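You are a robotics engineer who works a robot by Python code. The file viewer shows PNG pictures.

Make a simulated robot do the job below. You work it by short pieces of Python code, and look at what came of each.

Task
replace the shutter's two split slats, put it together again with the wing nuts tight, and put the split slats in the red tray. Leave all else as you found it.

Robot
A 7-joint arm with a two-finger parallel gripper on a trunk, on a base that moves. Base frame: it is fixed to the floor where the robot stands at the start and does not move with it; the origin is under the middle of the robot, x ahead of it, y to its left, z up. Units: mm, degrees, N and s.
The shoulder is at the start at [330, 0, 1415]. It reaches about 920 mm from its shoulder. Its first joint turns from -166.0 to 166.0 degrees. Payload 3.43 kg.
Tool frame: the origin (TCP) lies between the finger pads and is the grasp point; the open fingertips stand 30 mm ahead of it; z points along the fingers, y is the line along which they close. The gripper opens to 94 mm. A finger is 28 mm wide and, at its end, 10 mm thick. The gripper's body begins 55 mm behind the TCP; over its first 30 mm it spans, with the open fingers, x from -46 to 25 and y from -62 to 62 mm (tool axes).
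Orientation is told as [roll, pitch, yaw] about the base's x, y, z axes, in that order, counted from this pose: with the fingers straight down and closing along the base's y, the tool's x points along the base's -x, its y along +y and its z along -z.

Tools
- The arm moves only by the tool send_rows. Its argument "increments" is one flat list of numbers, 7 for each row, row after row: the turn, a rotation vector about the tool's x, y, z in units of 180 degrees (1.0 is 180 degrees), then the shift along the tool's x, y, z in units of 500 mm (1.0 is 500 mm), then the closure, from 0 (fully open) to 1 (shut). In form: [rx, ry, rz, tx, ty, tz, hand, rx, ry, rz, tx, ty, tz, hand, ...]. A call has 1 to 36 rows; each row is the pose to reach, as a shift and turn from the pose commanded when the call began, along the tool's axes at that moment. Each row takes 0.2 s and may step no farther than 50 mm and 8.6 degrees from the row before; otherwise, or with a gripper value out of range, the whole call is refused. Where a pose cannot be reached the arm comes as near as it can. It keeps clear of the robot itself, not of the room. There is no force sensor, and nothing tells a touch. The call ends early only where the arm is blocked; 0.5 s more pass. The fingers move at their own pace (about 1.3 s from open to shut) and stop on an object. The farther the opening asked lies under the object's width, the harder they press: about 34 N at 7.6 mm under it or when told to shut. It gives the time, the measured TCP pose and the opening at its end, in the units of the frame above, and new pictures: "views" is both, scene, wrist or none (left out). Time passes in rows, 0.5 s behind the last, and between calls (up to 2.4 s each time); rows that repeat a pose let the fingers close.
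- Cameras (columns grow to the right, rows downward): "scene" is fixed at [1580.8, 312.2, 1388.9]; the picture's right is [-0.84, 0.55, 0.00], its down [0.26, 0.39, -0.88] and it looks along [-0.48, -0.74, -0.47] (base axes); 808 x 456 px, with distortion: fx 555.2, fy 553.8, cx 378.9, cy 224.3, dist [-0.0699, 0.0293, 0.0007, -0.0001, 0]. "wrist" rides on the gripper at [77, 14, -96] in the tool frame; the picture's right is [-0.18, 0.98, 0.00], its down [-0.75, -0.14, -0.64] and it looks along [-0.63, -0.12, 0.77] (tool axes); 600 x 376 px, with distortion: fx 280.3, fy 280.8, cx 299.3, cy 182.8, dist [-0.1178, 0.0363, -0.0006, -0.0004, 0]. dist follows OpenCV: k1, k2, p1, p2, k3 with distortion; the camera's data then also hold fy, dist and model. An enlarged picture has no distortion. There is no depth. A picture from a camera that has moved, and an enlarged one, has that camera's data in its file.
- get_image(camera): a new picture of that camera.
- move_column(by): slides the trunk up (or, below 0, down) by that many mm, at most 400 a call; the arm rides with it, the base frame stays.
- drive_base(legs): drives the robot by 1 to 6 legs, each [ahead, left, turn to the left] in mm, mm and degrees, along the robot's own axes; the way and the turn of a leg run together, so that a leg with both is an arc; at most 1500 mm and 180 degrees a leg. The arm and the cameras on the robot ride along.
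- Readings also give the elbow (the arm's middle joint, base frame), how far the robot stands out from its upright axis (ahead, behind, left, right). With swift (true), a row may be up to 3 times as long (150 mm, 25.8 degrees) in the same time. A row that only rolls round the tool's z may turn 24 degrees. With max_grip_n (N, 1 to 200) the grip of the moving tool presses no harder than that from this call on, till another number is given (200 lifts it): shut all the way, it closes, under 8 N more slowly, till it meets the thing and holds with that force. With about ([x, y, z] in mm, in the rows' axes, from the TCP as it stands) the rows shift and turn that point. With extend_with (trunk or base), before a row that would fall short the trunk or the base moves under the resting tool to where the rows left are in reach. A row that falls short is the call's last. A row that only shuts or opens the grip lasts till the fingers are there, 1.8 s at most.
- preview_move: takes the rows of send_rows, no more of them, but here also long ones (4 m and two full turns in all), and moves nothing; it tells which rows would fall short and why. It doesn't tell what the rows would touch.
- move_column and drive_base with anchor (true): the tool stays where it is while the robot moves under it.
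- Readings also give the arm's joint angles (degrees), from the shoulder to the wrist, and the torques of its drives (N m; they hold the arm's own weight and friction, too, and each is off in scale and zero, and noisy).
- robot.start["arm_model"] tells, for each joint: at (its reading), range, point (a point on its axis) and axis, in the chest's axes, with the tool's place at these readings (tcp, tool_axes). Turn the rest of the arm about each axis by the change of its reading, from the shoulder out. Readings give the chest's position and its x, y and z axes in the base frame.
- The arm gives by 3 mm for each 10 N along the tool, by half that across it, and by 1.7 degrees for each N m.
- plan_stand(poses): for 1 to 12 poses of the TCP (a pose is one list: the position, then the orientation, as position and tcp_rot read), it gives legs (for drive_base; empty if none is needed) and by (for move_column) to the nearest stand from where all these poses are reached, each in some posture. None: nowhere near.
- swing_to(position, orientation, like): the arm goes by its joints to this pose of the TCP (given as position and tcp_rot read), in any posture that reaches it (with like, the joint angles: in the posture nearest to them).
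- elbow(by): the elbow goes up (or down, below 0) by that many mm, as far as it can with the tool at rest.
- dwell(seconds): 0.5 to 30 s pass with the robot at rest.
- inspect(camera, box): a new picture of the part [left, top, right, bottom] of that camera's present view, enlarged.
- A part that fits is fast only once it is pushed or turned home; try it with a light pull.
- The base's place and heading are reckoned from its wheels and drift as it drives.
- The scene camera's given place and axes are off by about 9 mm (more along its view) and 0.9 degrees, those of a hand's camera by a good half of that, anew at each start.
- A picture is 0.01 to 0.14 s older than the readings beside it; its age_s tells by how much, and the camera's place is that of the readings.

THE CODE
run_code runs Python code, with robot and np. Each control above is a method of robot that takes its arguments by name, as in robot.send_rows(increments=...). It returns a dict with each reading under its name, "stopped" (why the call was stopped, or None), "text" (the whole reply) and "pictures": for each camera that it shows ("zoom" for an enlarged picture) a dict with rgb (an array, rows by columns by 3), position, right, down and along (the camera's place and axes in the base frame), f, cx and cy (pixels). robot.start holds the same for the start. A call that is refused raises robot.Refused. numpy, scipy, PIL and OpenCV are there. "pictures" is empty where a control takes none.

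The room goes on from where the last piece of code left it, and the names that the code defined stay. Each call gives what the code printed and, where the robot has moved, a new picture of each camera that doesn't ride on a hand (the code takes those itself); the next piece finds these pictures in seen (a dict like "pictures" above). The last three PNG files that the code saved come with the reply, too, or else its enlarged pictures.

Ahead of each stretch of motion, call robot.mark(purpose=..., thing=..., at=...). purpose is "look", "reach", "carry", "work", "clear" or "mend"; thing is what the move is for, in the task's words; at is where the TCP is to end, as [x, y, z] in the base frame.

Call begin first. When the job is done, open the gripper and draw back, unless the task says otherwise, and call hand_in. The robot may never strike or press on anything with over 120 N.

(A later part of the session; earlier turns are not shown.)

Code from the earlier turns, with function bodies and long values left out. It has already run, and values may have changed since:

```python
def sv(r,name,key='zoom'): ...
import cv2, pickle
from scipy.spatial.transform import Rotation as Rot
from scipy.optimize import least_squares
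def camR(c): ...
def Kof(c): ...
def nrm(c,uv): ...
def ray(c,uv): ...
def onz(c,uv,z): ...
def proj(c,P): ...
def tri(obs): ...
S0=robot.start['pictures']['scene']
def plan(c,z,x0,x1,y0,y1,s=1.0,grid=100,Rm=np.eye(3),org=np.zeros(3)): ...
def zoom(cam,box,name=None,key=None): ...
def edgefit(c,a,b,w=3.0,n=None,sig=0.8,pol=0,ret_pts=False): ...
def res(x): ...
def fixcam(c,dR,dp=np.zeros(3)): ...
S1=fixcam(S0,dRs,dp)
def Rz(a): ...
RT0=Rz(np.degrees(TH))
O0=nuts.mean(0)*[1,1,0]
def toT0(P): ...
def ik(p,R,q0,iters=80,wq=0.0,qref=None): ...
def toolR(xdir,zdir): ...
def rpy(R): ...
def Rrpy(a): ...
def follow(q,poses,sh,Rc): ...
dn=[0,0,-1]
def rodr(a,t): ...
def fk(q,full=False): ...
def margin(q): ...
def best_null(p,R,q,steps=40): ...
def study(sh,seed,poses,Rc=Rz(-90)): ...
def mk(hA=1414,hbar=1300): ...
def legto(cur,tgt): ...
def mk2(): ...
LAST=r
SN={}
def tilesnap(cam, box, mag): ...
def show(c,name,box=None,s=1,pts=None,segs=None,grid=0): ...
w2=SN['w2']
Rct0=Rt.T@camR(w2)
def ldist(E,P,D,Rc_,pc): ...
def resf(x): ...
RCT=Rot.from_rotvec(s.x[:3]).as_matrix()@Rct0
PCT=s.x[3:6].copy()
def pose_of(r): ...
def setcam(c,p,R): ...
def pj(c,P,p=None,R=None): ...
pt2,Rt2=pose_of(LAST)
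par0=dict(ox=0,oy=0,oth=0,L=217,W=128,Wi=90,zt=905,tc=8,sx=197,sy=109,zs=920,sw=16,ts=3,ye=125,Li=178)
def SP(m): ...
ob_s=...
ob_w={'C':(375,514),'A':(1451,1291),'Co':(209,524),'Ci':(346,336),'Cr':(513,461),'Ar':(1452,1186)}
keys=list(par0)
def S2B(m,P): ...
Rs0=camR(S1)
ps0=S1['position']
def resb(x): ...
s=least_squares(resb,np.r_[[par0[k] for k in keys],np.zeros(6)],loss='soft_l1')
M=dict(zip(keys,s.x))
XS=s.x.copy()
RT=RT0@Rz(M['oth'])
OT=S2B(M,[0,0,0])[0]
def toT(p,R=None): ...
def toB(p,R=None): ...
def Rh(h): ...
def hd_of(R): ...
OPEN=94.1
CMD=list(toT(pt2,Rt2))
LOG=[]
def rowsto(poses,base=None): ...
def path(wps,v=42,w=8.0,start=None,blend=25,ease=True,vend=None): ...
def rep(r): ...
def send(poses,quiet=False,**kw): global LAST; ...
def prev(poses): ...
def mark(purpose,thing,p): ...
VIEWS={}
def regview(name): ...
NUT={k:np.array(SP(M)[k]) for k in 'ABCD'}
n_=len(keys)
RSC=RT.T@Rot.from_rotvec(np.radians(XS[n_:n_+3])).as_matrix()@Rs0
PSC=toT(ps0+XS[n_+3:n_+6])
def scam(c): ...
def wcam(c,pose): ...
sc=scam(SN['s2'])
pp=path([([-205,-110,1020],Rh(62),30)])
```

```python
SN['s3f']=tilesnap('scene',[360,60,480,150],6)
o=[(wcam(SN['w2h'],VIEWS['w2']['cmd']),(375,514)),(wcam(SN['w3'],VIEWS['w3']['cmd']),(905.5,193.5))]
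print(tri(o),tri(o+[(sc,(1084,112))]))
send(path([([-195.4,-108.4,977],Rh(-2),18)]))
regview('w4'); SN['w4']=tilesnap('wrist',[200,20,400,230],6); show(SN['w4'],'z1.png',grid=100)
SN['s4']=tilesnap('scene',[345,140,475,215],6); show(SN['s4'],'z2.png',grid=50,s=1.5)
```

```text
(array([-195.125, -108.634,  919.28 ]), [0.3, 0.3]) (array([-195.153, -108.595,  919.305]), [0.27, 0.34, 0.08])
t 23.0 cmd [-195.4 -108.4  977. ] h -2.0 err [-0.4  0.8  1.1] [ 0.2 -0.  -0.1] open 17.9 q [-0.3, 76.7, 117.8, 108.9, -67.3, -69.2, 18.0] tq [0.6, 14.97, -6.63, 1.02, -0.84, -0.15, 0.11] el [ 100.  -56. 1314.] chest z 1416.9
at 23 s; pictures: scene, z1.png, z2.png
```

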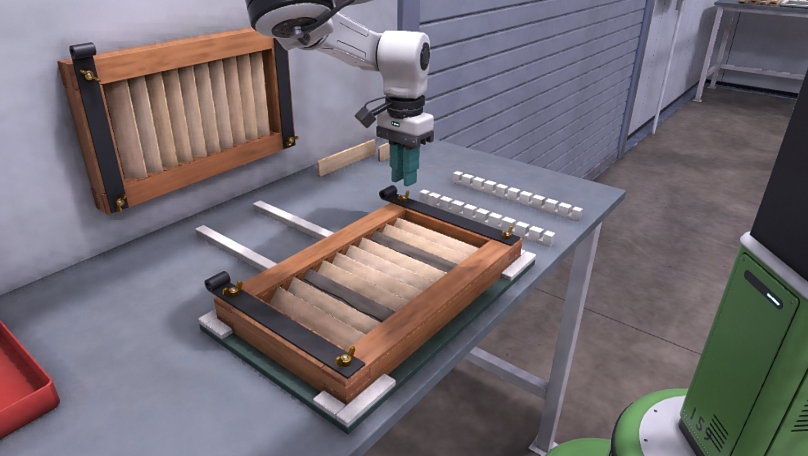

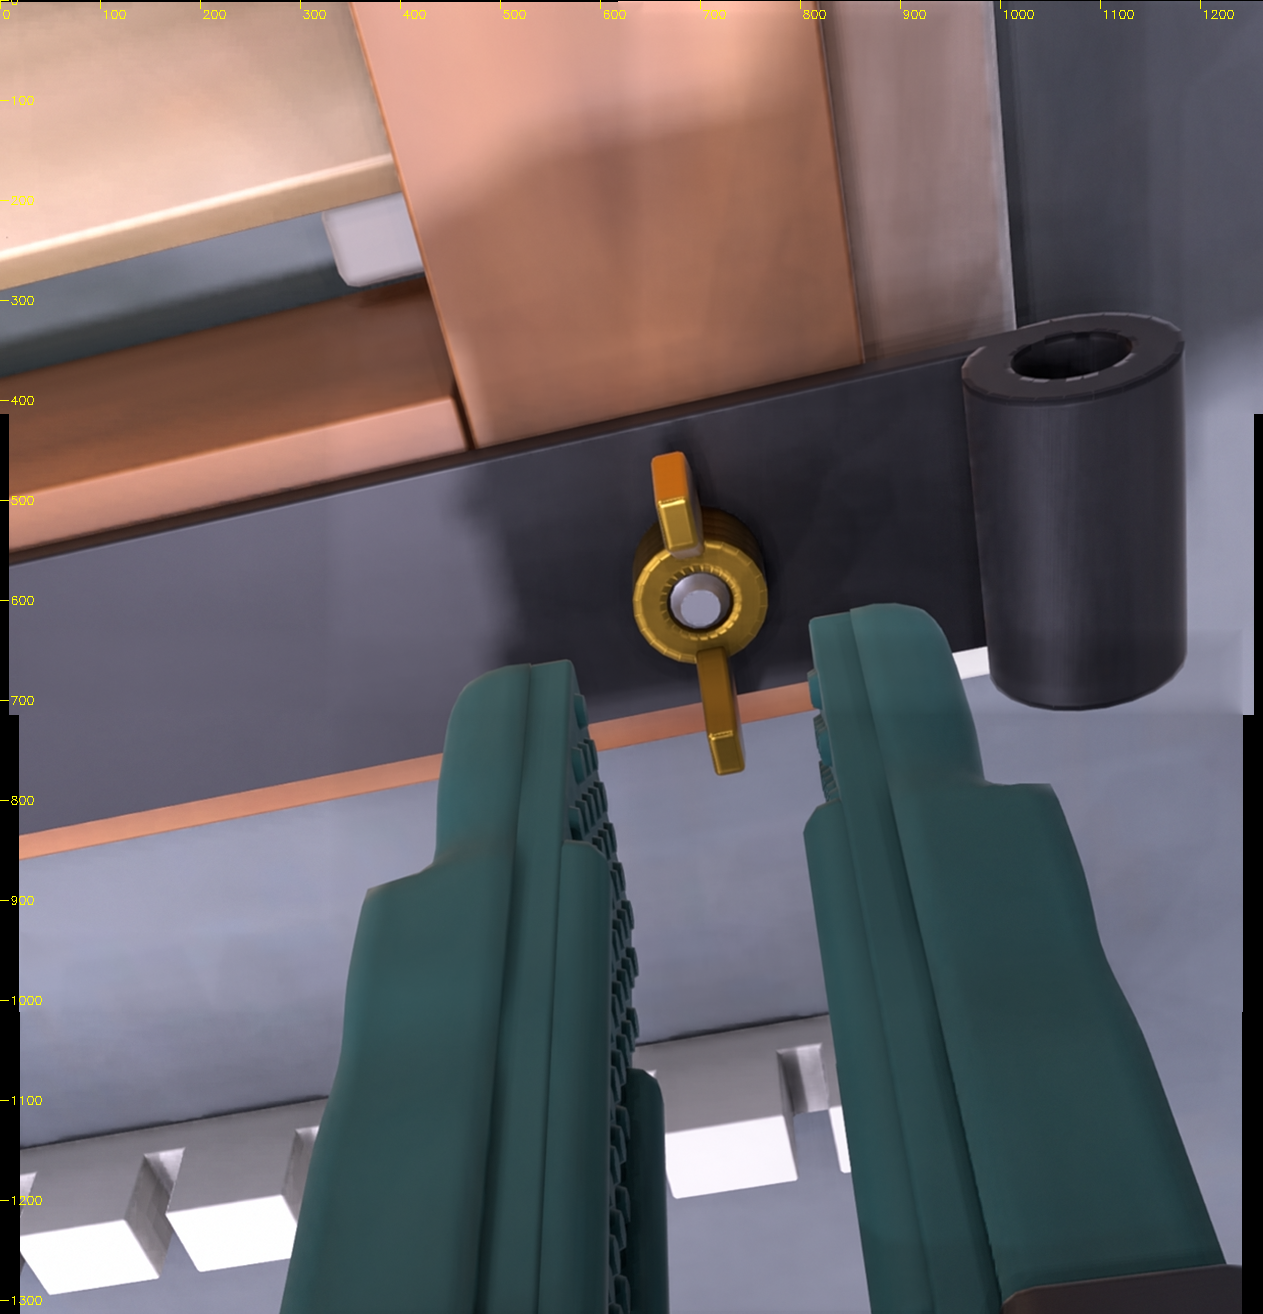

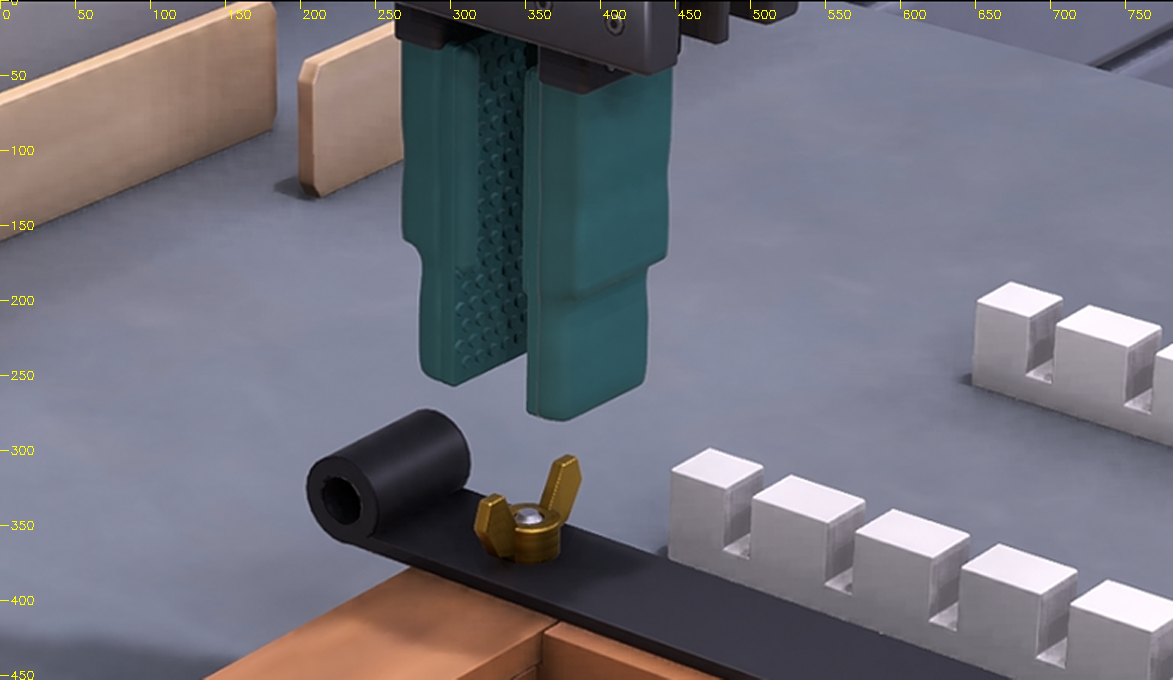

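```python
def blob(c,uv,r=25,thr=0.5):
    """centre of the even disc around uv"""
    x,y=int(uv[0]),int(uv[1]); im=c['rgb'][y-r:y+r+1,x-r:x+r+1].astype(np.float32)
    up=4; im=cv2.resize(im,None,fx=up,fy=up,interpolation=cv2.INTER_CUBIC); ctr=np.median(im[r*up-2:r*up+6,r*up-2:r*up+6].reshape(-1,3),0)
    d=np.linalg.norm(cv2.GaussianBlur(im,(0,0),2)-ctr,axis=2); m=(d<thr*70).astype(np.uint8)
    n,lab=cv2.connectedComponents(m); m=lab==lab[r*up+2,r*up+2]; yy,xx=np.nonzero(m)
    return np.array([(xx.mean()+.5)/up-.5+x-r,(yy.mean()+.5)/up-.5+y-r]),2*np.sqrt(m.sum()/np.pi)/up
for k,uv in [('w2h',(375,514)),('w3',(905,193)),('w4',(700,608))]: print(k,blob(SN[k],uv,r=30,thr=0.3))
for src in ('cmd','read'):
    o=[(wcam(SN['w2h'],VIEWS['w2'][src]),(375,514)),(wcam(SN['w3'],VIEWS['w3'][src]),(905.5,193.5)),(wcam(SN['w4'],VIEWS['w4'][src]),(700.5,608))]
    print(src,tri(o),tri(o[1:]),tri([o[2],(sc,(1084,112))]))
for k in VIEWS:
    V=VIEWS[k]; print(k,'cam in cmd frame',V['cmd'][1].T@(V['cam'][0]-V['cmd'][0]),np.degrees(Rot.from_matrix(V['cmd'][1].T@V['cam'][1]@Rct0.T).as_rotvec()),'read',V['cmd'][1].T@(V['read'][0]-V['cmd'][0]))
c4=wcam(SN['w4'],VIEWS['w4']['cmd']); c3=wcam(SN['w3'],VIEWS['w3']['cmd']); s4=scam(SN['s4'])
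print('wing+',tri([(c4,(676,522)),(c3,(972,158))]),'wing-',tri([(c4,(729,754)),(c3,(853,245))]))
print('hub',onz(c4,[(634,602),(768,597)],918))
P=np.array([[14,-9,30],[14,9,30],[14,19,30],[-14,19,30],[-14,-9,30],[14,-19,30],[-14,-19,30],[-14,9,30]])@CMD[1].T+CMD[0]
show(s4,'z2.png',box=(200,150,500,400),s=4,pts=np.vstack([pj(s4,P),pj(s4,[NUT['C']])]))
show(c4,'z1.png',box=(550,420,900,820),s=2.5,pts=pj(c4,[NUT['C'],NUT['C']*[1,1,0]+[0,0,910]]),grid=50)
```

```text
w2h (array([374.458, 514.809]), np.float64(19.5928998042059))
w3 (array([905.535, 193.69 ]), np.float64(20.29906765506527))
w4 (array([699.949, 607.055]), np.float64(36.63867311337286))
cmd (array([-194.576, -108.804,  917.502]), [0.3, 0.72, 0.47]) (array([-194.741, -108.988,  917.026]), [0.58, 0.58]) (array([-193.738, -108.225,  919.602]), [0.71, 0.71])
read (array([-194.706, -108.419,  918.933]), [0.35, 0.9, 0.89]) (array([-194.219, -108.304,  920.341]), [0.78, 0.78]) (array([-193.929, -107.616,  920.016]), [0.05, 0.05])
w2 cam in cmd frame [ 75.407  13.378 -97.3  ] [ 0. -0. -0.] read [0. 0. 0.]
w3 cam in cmd frame [ 76.865  15.822 -97.3  ] [ 0.17  -0.128  0.142] read [ 0.142  0.6   -0.9  ]
w4 cam in cmd frame [ 77.177  15.106 -97.9  ] [ 0.136 -0.079  0.25 ] read [-0.47  -0.768 -1.1  ]
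wing+ (array([-182.001, -108.83 ,  924.94 ]), [0.52, 0.52]) wing- (array([-207.237, -109.212,  924.56 ]), [0.54, 0.54])
hub [[-191.857 -102.309  918.   ]
 [-194.189 -115.267  918.   ]]
at 23 s; pictures: z2.png, z1.png
```

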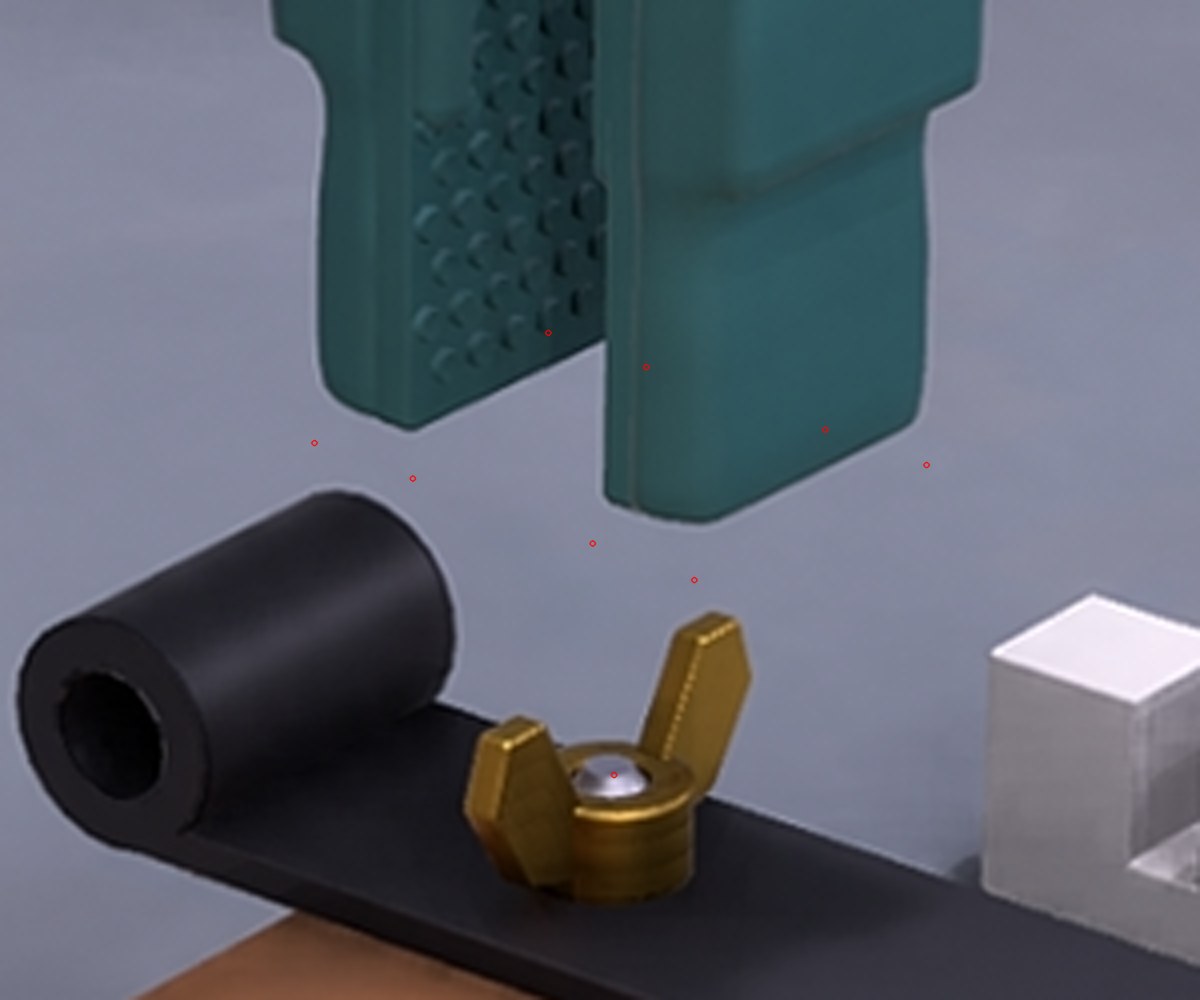

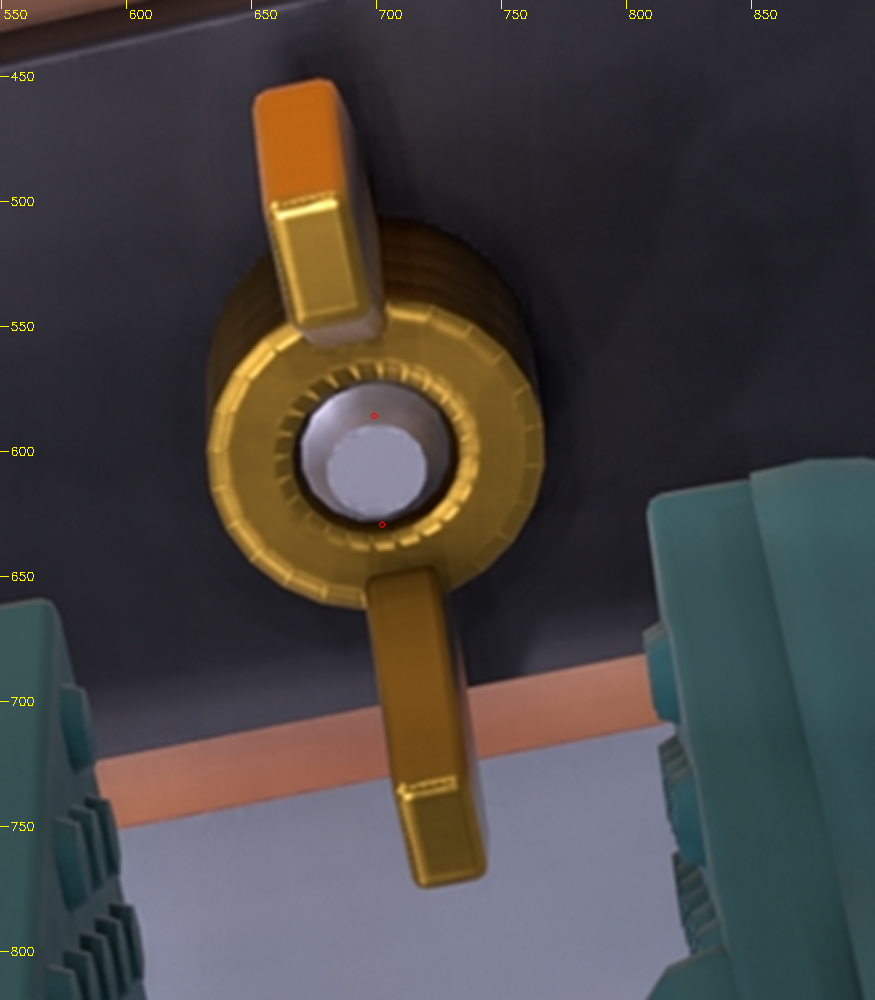

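```python
def tippts(pose,op): 
    h=op/2; return np.array([[14,-h,30],[-14,-h,30],[14,h,30],[-14,h,30]])@pose[1].T+pose[0]
c=scam(SN['s3f']); show(c,'z1.png',box=(130,250,530,520),s=3,pts=pj(c,tippts(VIEWS['w3']['cmd'],55)),grid=20)
c=scam(SN['s2f']); show(c,'z2.png',box=(230,240,480,450),s=4,pts=pj(c,tippts(VIEWS['w2']['cmd'],94.1)),grid=20)
show(SN['w3'],'z3.png',box=(650,80,1200,460),s=2.5,grid=50)
print(pj(scam(SN['s3f']),tippts(VIEWS['w3']['cmd'],55)),pj(c,tippts(VIEWS['w2']['cmd'],94.1)))
```

```text
[[419.319 449.881]
 [373.567 423.135]
 [259.983 477.621]
 [216.761 449.719]] [[373.088 339.602]
 [285.756 340.767]
 [410.071 413.085]
 [315.419 414.401]]
at 23 s; pictures: z1.png, z2.png, z3.png
```

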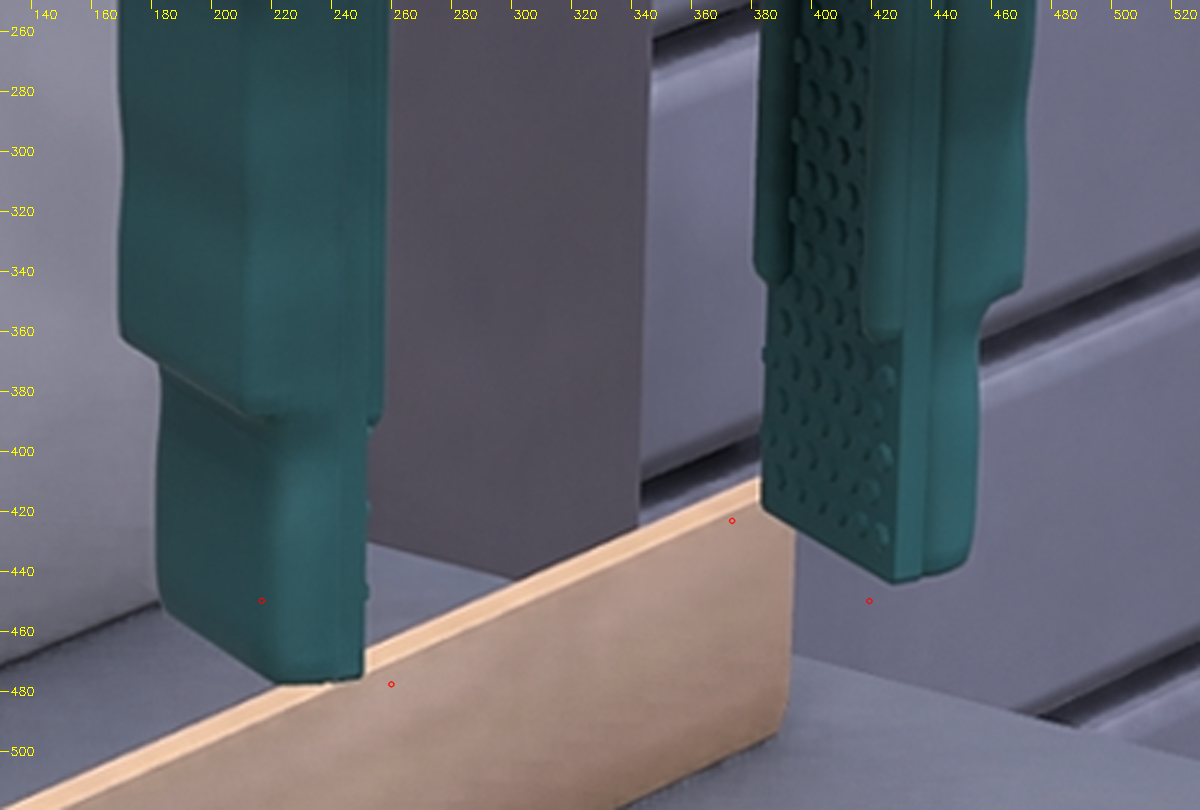

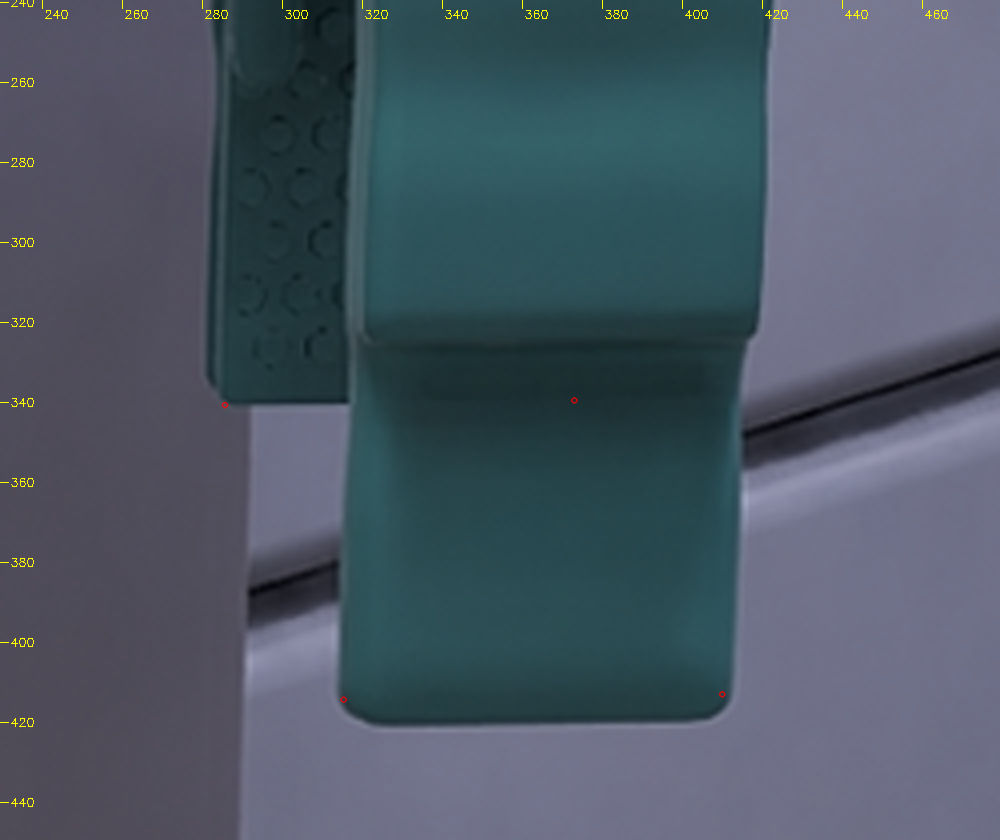

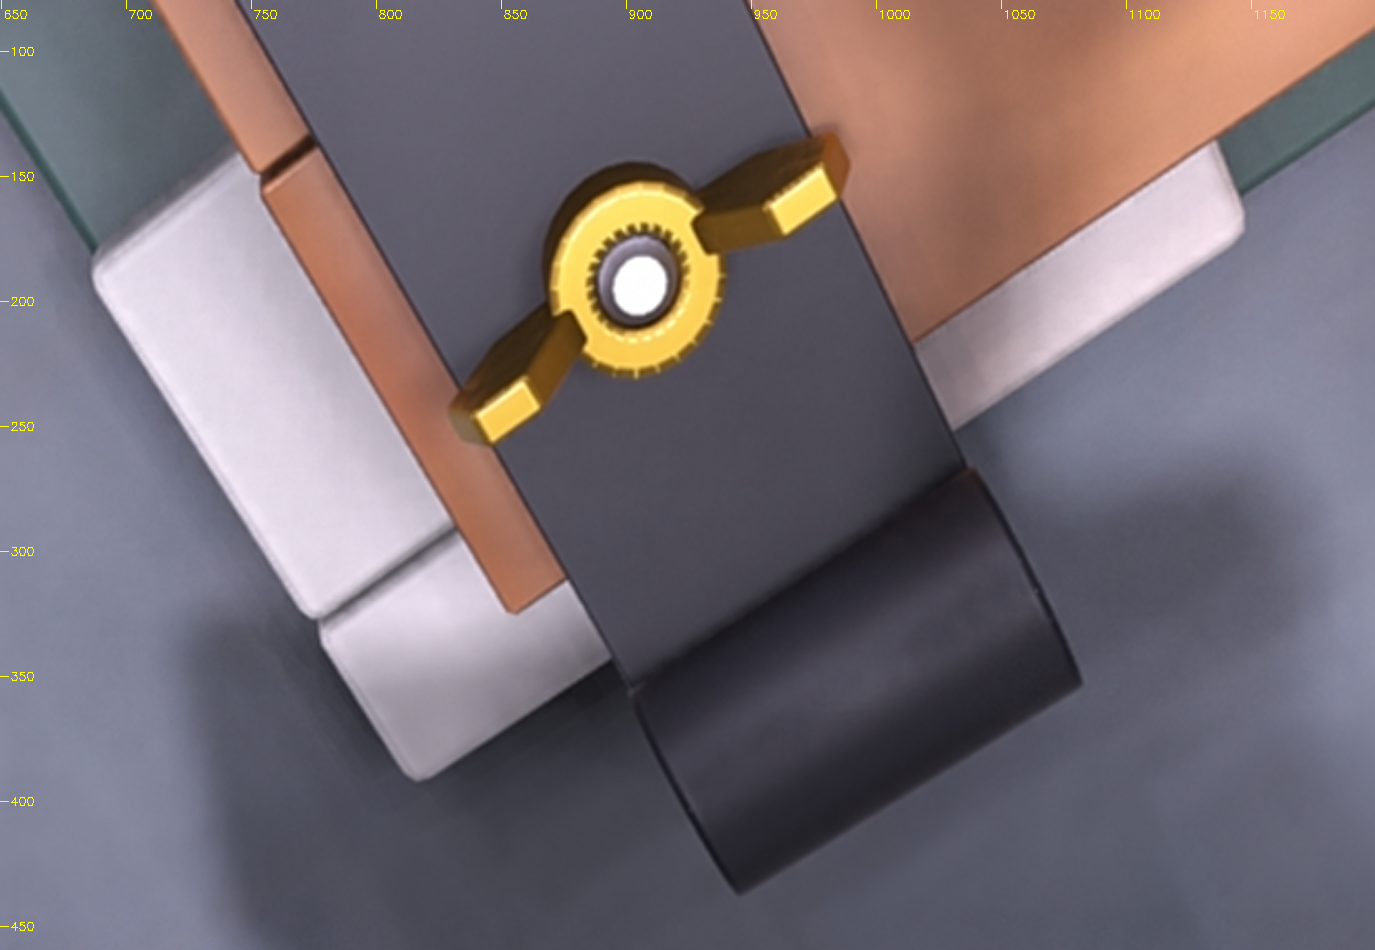

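```python
RCT0,PCT0=RCT.copy(),PCT.copy(); RSC0,PSC0=RSC.copy(),PSC.copy()
OBS=[]   # (image key, view or 'scene', point name, uv, sigma px)
for k,uv in ob_s.items(): OBS.append(('s2','scene',k,uv,1.0 if k in 'ABCD' else 2.0))
for k,uv in ob_w.items(): OBS.append(('w2h','w2',k,uv,3 if k!='C' else 1))
OBS+=[('w3','w3','C',(905.5,193.7),0.7),('w4','w4','C',(700,607),0.8),('w3','w3','Co',(855,325),1.5),('w3','w3','Ci',(753.5,154),1.5),('w4','w4','Cr',(452,398),4),
      ('w3','w3','fw1',(970.5,159.5),1),('w4','w4','fw1',(676,524),2),('s4','scene','fw1',(329.5,331),1),('w2h','w2','fw1',(433,563),1.5),
      ('w3','w3','fw2',(852,243.5),1),('w4','w4','fw2',(727,754),2),('s4','scene','fw2',(378.5,305),1),('w2h','w2','fw2',(336,494),1.5),
      ('w3','w3','fc1',(566,588),1.5),('w2','w2','fc1',(958,168),1.5),('s2','scene','fc1',(1187,74),2),
      ('w3','w3','fc2',(607.5,561),1.5),('w2','w2','fc2',(977.5,131),1.5),('s2','scene','fc2',(1162,84),2)]
OBS=[o for o in OBS if o[2] not in('fc1','fc2')]
TIP=[('s2f','w2',[-13.6,-47.05,30],(285,340.5),1.2),('s3f','w3',[13.6,-30,30],(428,444.5),1.2),('s3f','w3',[-13.6,-30,30],(383,419),1.2),('s3f','w3',[13.6,30,30],(251,476),1.2),
     ('s4','w4',[13.6,-9,30],(302.7,257.6),1.2),('s4','w4',[13.6,9,30],(351,276),1.5)]
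FREE={'fw1':np.array([-182,-108.8,925.]),'fw2':np.array([-207,-109,925.])}
M0=dict(M); M0.update(ox=0,oy=0,oth=0)
def S2T(m,P): return np.array(P,float).reshape(-1,3)@Rz(m['oth']).T+[m['ox'],m['oy'],0]
def rv(a): return Rot.from_rotvec(np.radians(a)).as_matrix()
def BA(verbose=True,sp=0.45,sr=0.1):
    vs=sorted({o[1] for o in OBS if o[1]!='scene'}|{t[1] for t in TIP}); fk_=list(FREE); n=len(keys)
    def unpack(x):
        m=dict(zip(keys,x)); i=n
        Rs=rv(x[i:i+3])@RSC0; ps=PSC0+x[i+3:i+6]; i+=6
        Rc_=rv(x[i:i+3])@RCT0; pc=PCT0+x[i+3:i+6]; i+=6
        bias=x[i:i+6]; i+=6; PV={}
        for v in vs: PV[v]=(VIEWS[v]['cmd'][0]+x[i:i+3],rv(x[i+3:i+6])@VIEWS[v]['cmd'][1],x[i:i+6]); i+=6
        F={k:x[i+3*j:i+3*j+3] for j,k in enumerate(fk_)}
        return m,Rs,ps,Rc_,pc,bias,PV,F
    def res(x):
        m,Rs,ps,Rc_,pc,bias,PV,F=unpack(x); P={k:S2T(m,p)[0] for k,p in SP(m).items()}; P.update(F); o=[]
        for im,v,k,uv,sg in OBS:
            p,R=(ps,Rs) if v=='scene' else (PV[v][0]+PV[v][1]@pc,PV[v][1]@Rc_)
            o.append((pj(SN[im],P[k],p,R)[0]-uv)/sg)
        for im,v,pt,uv,sg in TIP: o.append((pj(SN[im],PV[v][0]+PV[v][1]@np.array(pt),ps,Rs)[0]-uv)/sg)
        for v in vs:
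            d=PV[v][2]; o.append(d/([sp]*3+[sr]*3)); V=VIEWS[v]
            e=np.r_[V['read'][0]-V['cmd'][0],np.degrees(Rot.from_matrix(V['read'][1]@V['cmd'][1].T).as_rotvec())]
            o.append((e-d-bias)/([0.55]*3+[0.1]*3))
        o.append(bias/([1]*3+[0.15]*3)); o.append(x[n:n+2]/0.1); o.append(x[n+6:n+9]/0.08); o.append(x[n+9:n+12]/0.3)
        return np.concatenate(o)
    x0=np.r_[[M0[k] for k in keys],np.zeros(18+6*len(vs)),np.concatenate([FREE[k] for k in fk_])]
    s=least_squares(res,x0,loss='soft_l1',f_scale=2); m,Rs,ps,Rc_,pc,bias,PV,F=unpack(s.x)
    sd=np.sqrt(np.diag(np.linalg.pinv(s.jac.T@s.jac)))
    if verbose:
        print({k:(round(float(v),2),round(float(e),2)) for (k,v),e in zip(m.items(),sd)}); print('scene',s.x[n:n+6],'handeye',s.x[n+6:n+12],'bias',bias)
        for v in vs: print(v,PV[v][2].round(2))
        print({k:v.round(2) for k,v in F.items()}); print({k:S2T(m,SP(m)[k])[0].round(2) for k in 'ABCD'})
        r_=s.fun[:2*(len(OBS)+len(TIP))].reshape(-1,2); print([( (OBS+TIP)[i][:3],r_[i].round(1)) for i in range(len(r_)) if np.abs(r_[i]).max()>2])
    return m,Rs,ps,Rc_,pc,PV,F
MM,RSC,PSC,RCT,PCT,PV,FP=BA()
```

```text
{'ox': (2.07, 0.88), 'oy': (0.9, 0.71), 'oth': (0.01, 0.12), 'L': (218.07, 0.72), 'W': (129.04, 0.5), 'Wi': (89.3, 0.39), 'zt': (904.91, 0.73), 'tc': (7.2, 0.44), 'sx': (196.67, 0.66), 'sy': (109.42, 0.41), 'zs': (917.66, 0.66), 'sw': (15.37, 0.31), 'ts': (2.85, 0.47), 'ye': (126.68, 0.56), 'Li': (175.46, 0.66)}
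scene [-0.081 -0.034  0.069  5.04   5.505  0.77 ] handeye [-0.016  0.044  0.002  0.089  0.022 -0.128] bias [ 0.062  0.191  0.545  0.035  0.023 -0.048]
w2 [ 0.15 -0.28 -0.3  -0.01 -0.03  0.03]
w3 [ 0.36  0.38 -0.09  0.05  0.04 -0.05]
w4 [-0.55 -0.05  0.57  0.07 -0.01 -0.02]
{'fw1': array([-182.2 , -108.43,  925.99]), 'fw2': array([-206.95, -108.49,  925.93])}
{'A': array([ 198.77, -108.49,  917.66]), 'B': array([198.73, 110.35, 917.66]), 'C': array([-194.58, -108.55,  917.66]), 'D': array([-194.62,  110.29,  917.66])}
[(('s2', 'scene', 'D'), array([-0.7, -2.2])), (('s2', 'scene', 'Ar'), array([-1.8, -2.1])), (('s3f', 'w3', [13.6, 30, 30]), array([ 2.2, -0.9])), (('s4', 'w4', [13.6, -9, 30]), array([40.5, 15.5])), (('s4', 'w4', [13.6, 9, 30]), array([-29.6, -10.5]))]
at 23 s; pictures: none, as the robot has not moved
```

```python
TIP[4]=('s4','w4',[13.6,9,30],(302.7,257.6),1.2); TIP[5]=('s4','w4',[13.6,-9,30],(351,276),1.5)
MM,RSC,PSC,RCT,PCT,PV,FP=BA()
s4=scam(SN['s4']); Cc=S2T(MM,SP(MM)['C'])[0]
def onplane(c,uv,P0,n):
    d=ray(c,uv); p=np.array(c['position']); n=np.array(n,float); return p+d*(((np.array(P0)-p)@n)/(d@n))[:,None]
def crop2(u,v): return (200+u/4,150+v/4)
for nme,u,v in [('wing top out',507,742),('wing top in',546,724),('wing tip',487,826),('wing bottom',535,888),('wing root',577,805),('w2 top in',703,633),('w2 top out',738,620),('w2 tip',750,676)]:
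    print(nme,onplane(s4,crop2(u,v),Cc+[0,1.6,0],[0,1,0])[0]-[Cc[0],Cc[1],MM['zt']+MM['ts']])
for nme,u,v in [('hub front bottom',625,903),('hub front top',622,815),]:
    print(nme,onplane(s4,crop2(u,v),Cc+6.6*np.array([0.8,0.6,0]),[0.8,0.6,0])[0]-[Cc[0],Cc[1],MM['zt']+MM['ts']])
for nme,u,v in [('knuckle centre',112,735),('knuckle top',95,617),('knuckle right',208,770)]:
    print(nme,onplane(s4,crop2(u,v),Cc+[15.4,0,0],[1,0,0])[0]-[Cc[0],Cc[1],MM['zt']+MM['ts']])
```

```text
{'ox': (1.85, 0.81), 'oy': (0.92, 0.67), 'oth': (0.02, 0.12), 'L': (218.01, 0.63), 'W': (129.01, 0.47), 'Wi': (89.27, 0.37), 'zt': (904.79, 0.64), 'tc': (7.21, 0.44), 'sx': (196.62, 0.58), 'sy': (109.4, 0.38), 'zs': (917.53, 0.58), 'sw': (15.37, 0.31), 'ts': (2.87, 0.47), 'ye': (126.65, 0.52), 'Li': (175.37, 0.61)}
scene [-0.073 -0.029  0.073  4.675  5.391  0.551] handeye [-0.005  0.044  0.003  0.047 -0.049 -0.146] bias [ 0.055  0.176  0.508  0.036  0.02  -0.052]
w2 [ 0.11 -0.21 -0.38  0.   -0.02  0.04]
w3 [ 0.33  0.43 -0.16  0.04  0.04 -0.05]
w4 [-0.47 -0.15  0.81  0.06 -0.01 -0.01]
{'fw1': array([-182.34, -108.42,  925.86]), 'fw2': array([-207.11, -108.48,  925.83])}
{'A': array([ 198.51, -108.41,  917.53]), 'B': array([198.44, 110.38, 917.53]), 'C': array([-194.73, -108.54,  917.53]), 'D': array([-194.8 ,  110.26,  917.53])}
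[(('s2', 'scene', 'D'), array([-0.8, -2.1])), (('s2', 'scene', 'Ar'), array([-1.8, -2.2])), (('s4', 'w4', [13.6, 9, 30]), array([2.5, 1.5]))]
wing top out [15.273  1.6   18.598]
wing top in [10.389  1.6   18.341]
wing tip [17.664  1.6   12.275]
wing bottom [11.514  1.6    4.59 ]
wing root [6.31  1.6   9.837]
w2 top in [-9.554  1.6   18.913]
w2 top out [-14.089   1.6    18.403]
w2 tip [-15.817   1.6    12.896]
hub front bottom [4.456 5.059 1.678]
hub front top [4.664 4.782 9.329]
knuckle centre [ 15.4   -38.165   7.221]
knuckle top [ 15.4   -39.871  17.049]
knuckle right [ 15.4   -28.278   7.148]
at 23 s; pictures: none, as the robot has not moved
```

```python
def wsnap(name,box=(255,85,355,190),mag=6,png='z1.png',s=1.5):
    regview(name); SN[name]=tilesnap('wrist',list(box),mag)
    if png: show(SN[name],png,s=s,grid=50)
    return SN[name]
def ssnap(name,P,half=45,png='z2.png',s=1.5):
    uv=proj(setcam(S0,PSC,RSC),P)[0]; b=[uv[0]-67,uv[1]-38,uv[0]+67,uv[1]+38]
    b=np.array(b); b[[0,2]]-=min(0,b[0])+max(0,b[2]-808); b[[1,3]]-=min(0,b[1])+max(0,b[3]-456)
    SN[name]=zoom('scene',b)
    if png: show(SN[name],png,s=s,grid=50)
    return scam(SN[name])
pC=np.array([-194.5,-108.5,948.0])
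mark('reach','wing nut',pC)
pp=path([(pC,Rh(0),16)],v=14); pp+=[(pC,Rh(0),0)]
send(pp)
wsnap('w5'); ssnap('s5',pC-[0,0,25]);
```

```text
t 24.7 cmd [-194.5 -108.5  948. ] h 0.0 err [-0.2 -0.5  1.3] [ 0.1 -0.1  0. ] open 2.1 q [0.3, 74.5, 119.8, 105.9, -65.3, -67.4, 16.5] tq [-0.1, 16.23, -7.34, 0.76, -0.52, 0.21, 0.13] el [  99.  -52. 1294.] chest z 1413.7
at 25 s; pictures: scene, z1.png, z2.png
```

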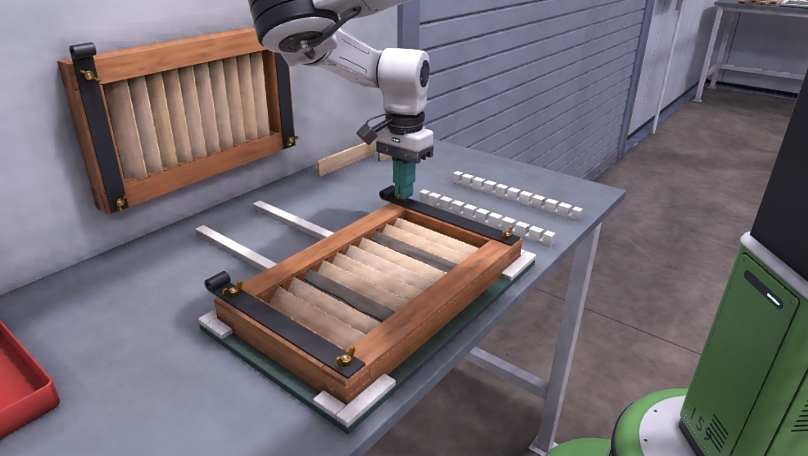

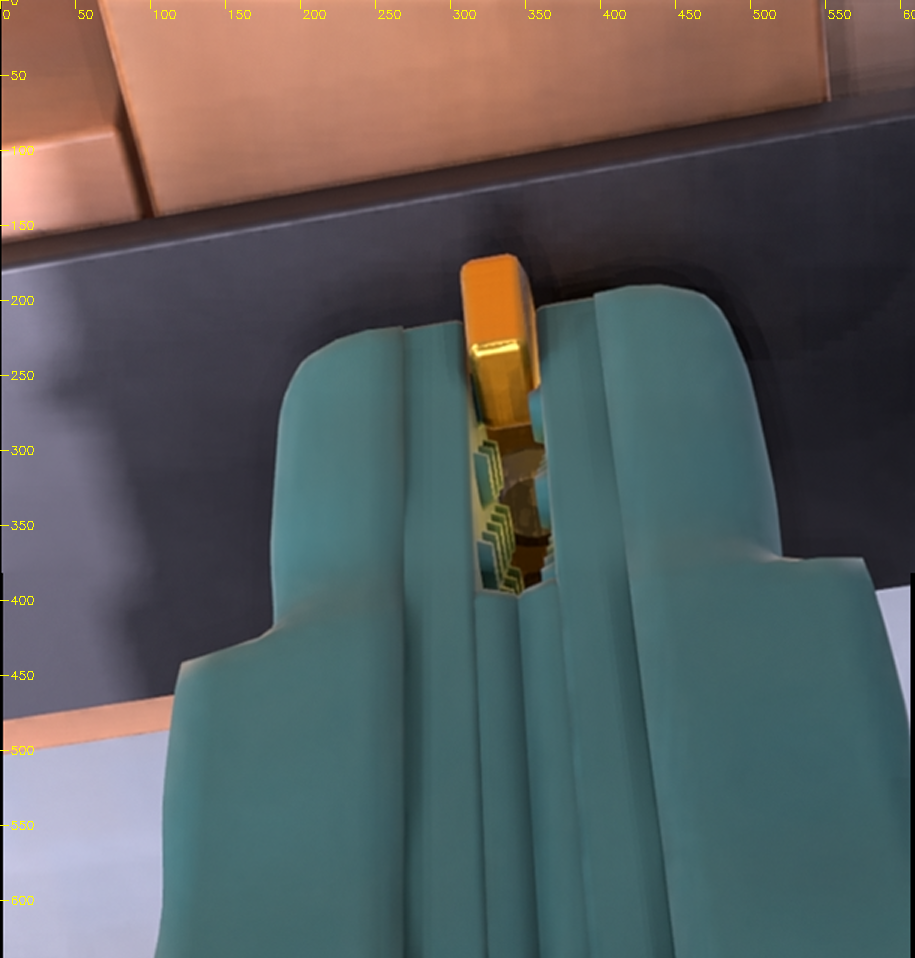

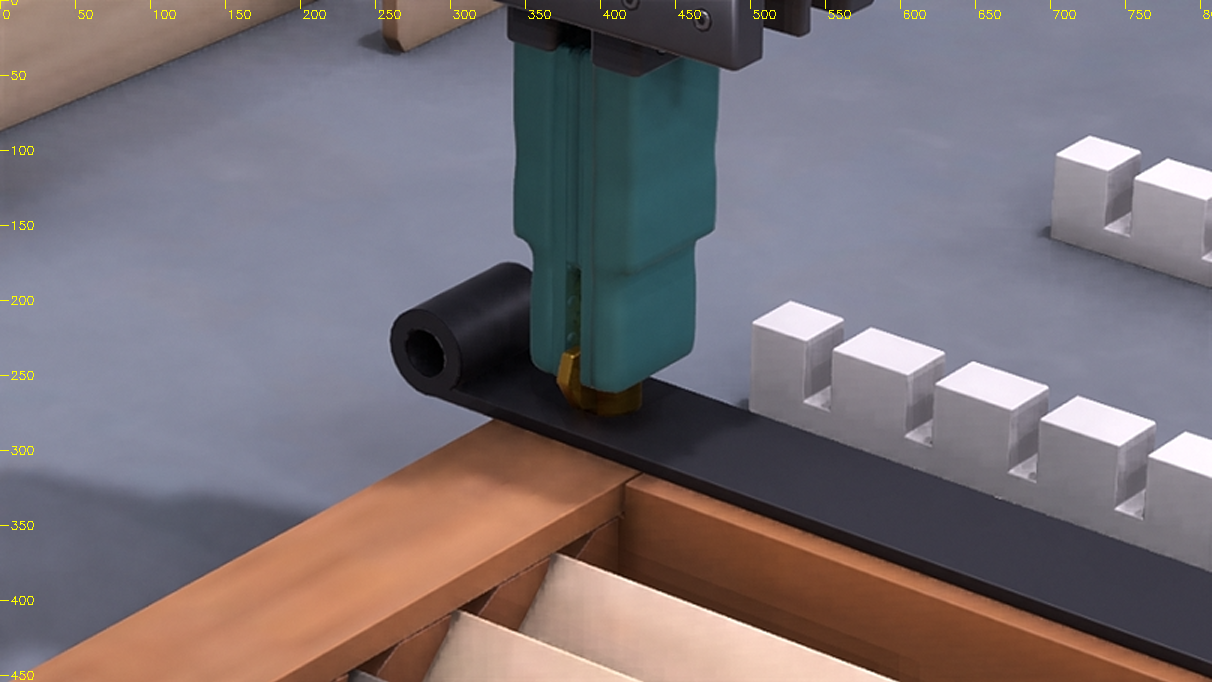

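```python
mark('work','wing nut',pC+[0,0,0.5])
pp=[(pC+[0,0,0.5*a/180],Rh(a),0) for a in (4,11,22,38,58,78,90)]
try: send(pp)
except robot.Refused as e: print('refused',e)
wsnap('w6'); ssnap('s6',pC-[0,0,25]);
```

```text
t 26.7 cmd [-194.5 -108.5  948.2] h 90.0 err [-0.8 -1.   0.8] [ 0.  -0.1  0.1] open 2.4 q [-9.2, 59.3, 108.8, 107.1, -54.9, -83.5, -63.4] tq [0.98, 11.74, -6.12, 3.3, -1.45, -0.06, 0.01] el [ 109.    7. 1215.] chest z 1413.8
at 27 s; pictures: scene, z1.png, z2.png
```

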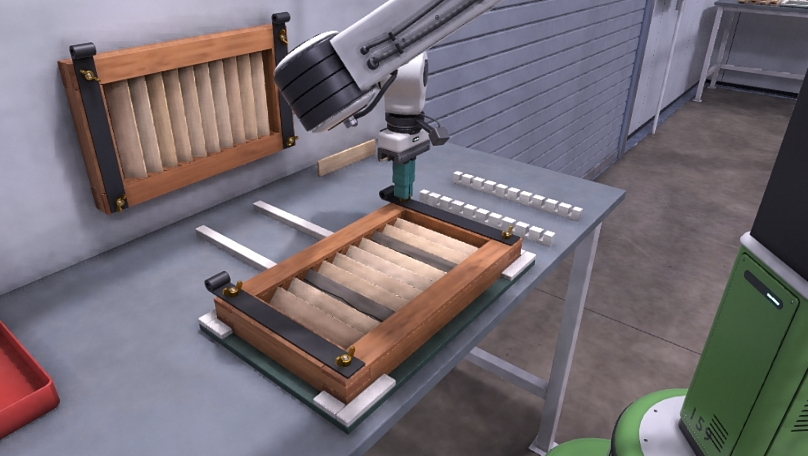

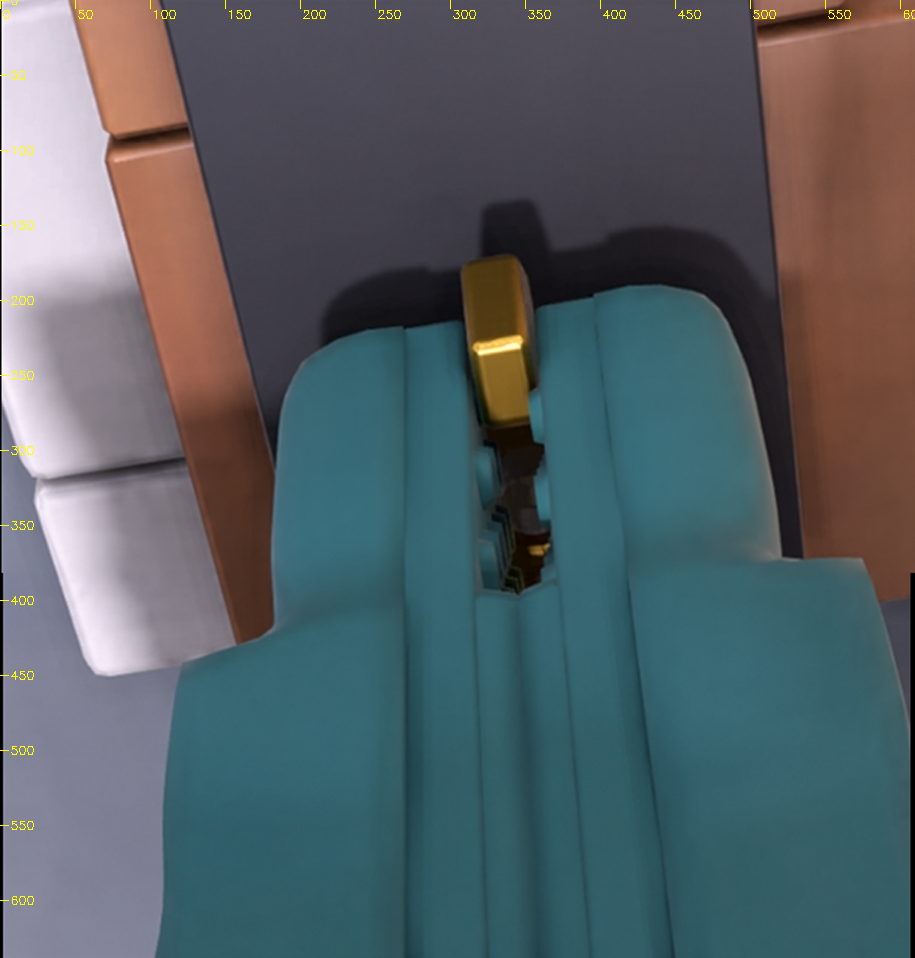

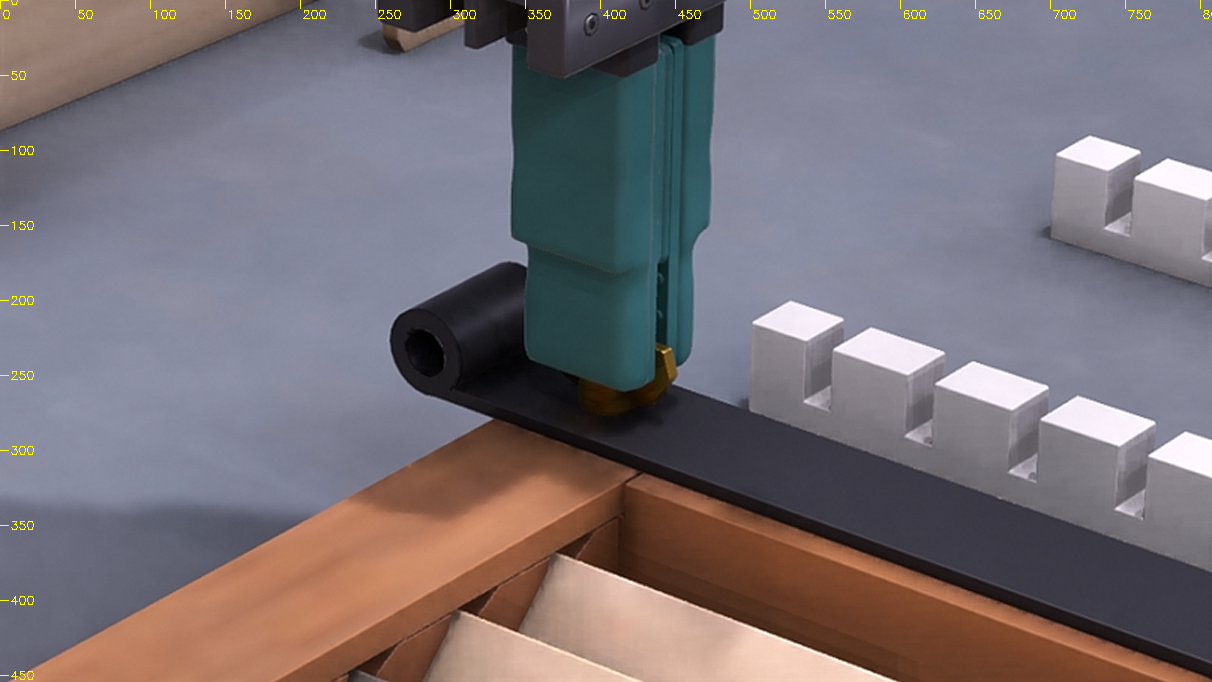

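```python
pp=[(pC+[0,0,0.5*a/180],Rh(a),0) for a in (104,126,148,168,180)]
pp+=[(pC+[0,0,0.5],Rh(180),12),(pC+[0,0,6],Rh(180),14),(pC+[0,0,12],Rh(180),14)]
send(pp)
wsnap('w7',box=(255,70,355,175)); ssnap('s7',pC-[0,0,25]);
```

```text
t 29.6 cmd [-194.5 -108.5  960. ] h 180.0 err [0.4 0.2 2.2] [0.2 0.  0. ] open 14.3 q [-19.1, 39.0, 95.9, 110.8, -40.0, -102.5, -136.9] tq [0.39, 9.18, -4.79, 4.13, -1.04, -0.02, 0.09] el [  73.   86. 1123.] chest z 1414.3
at 30 s; pictures: scene, z1.png, z2.png
```

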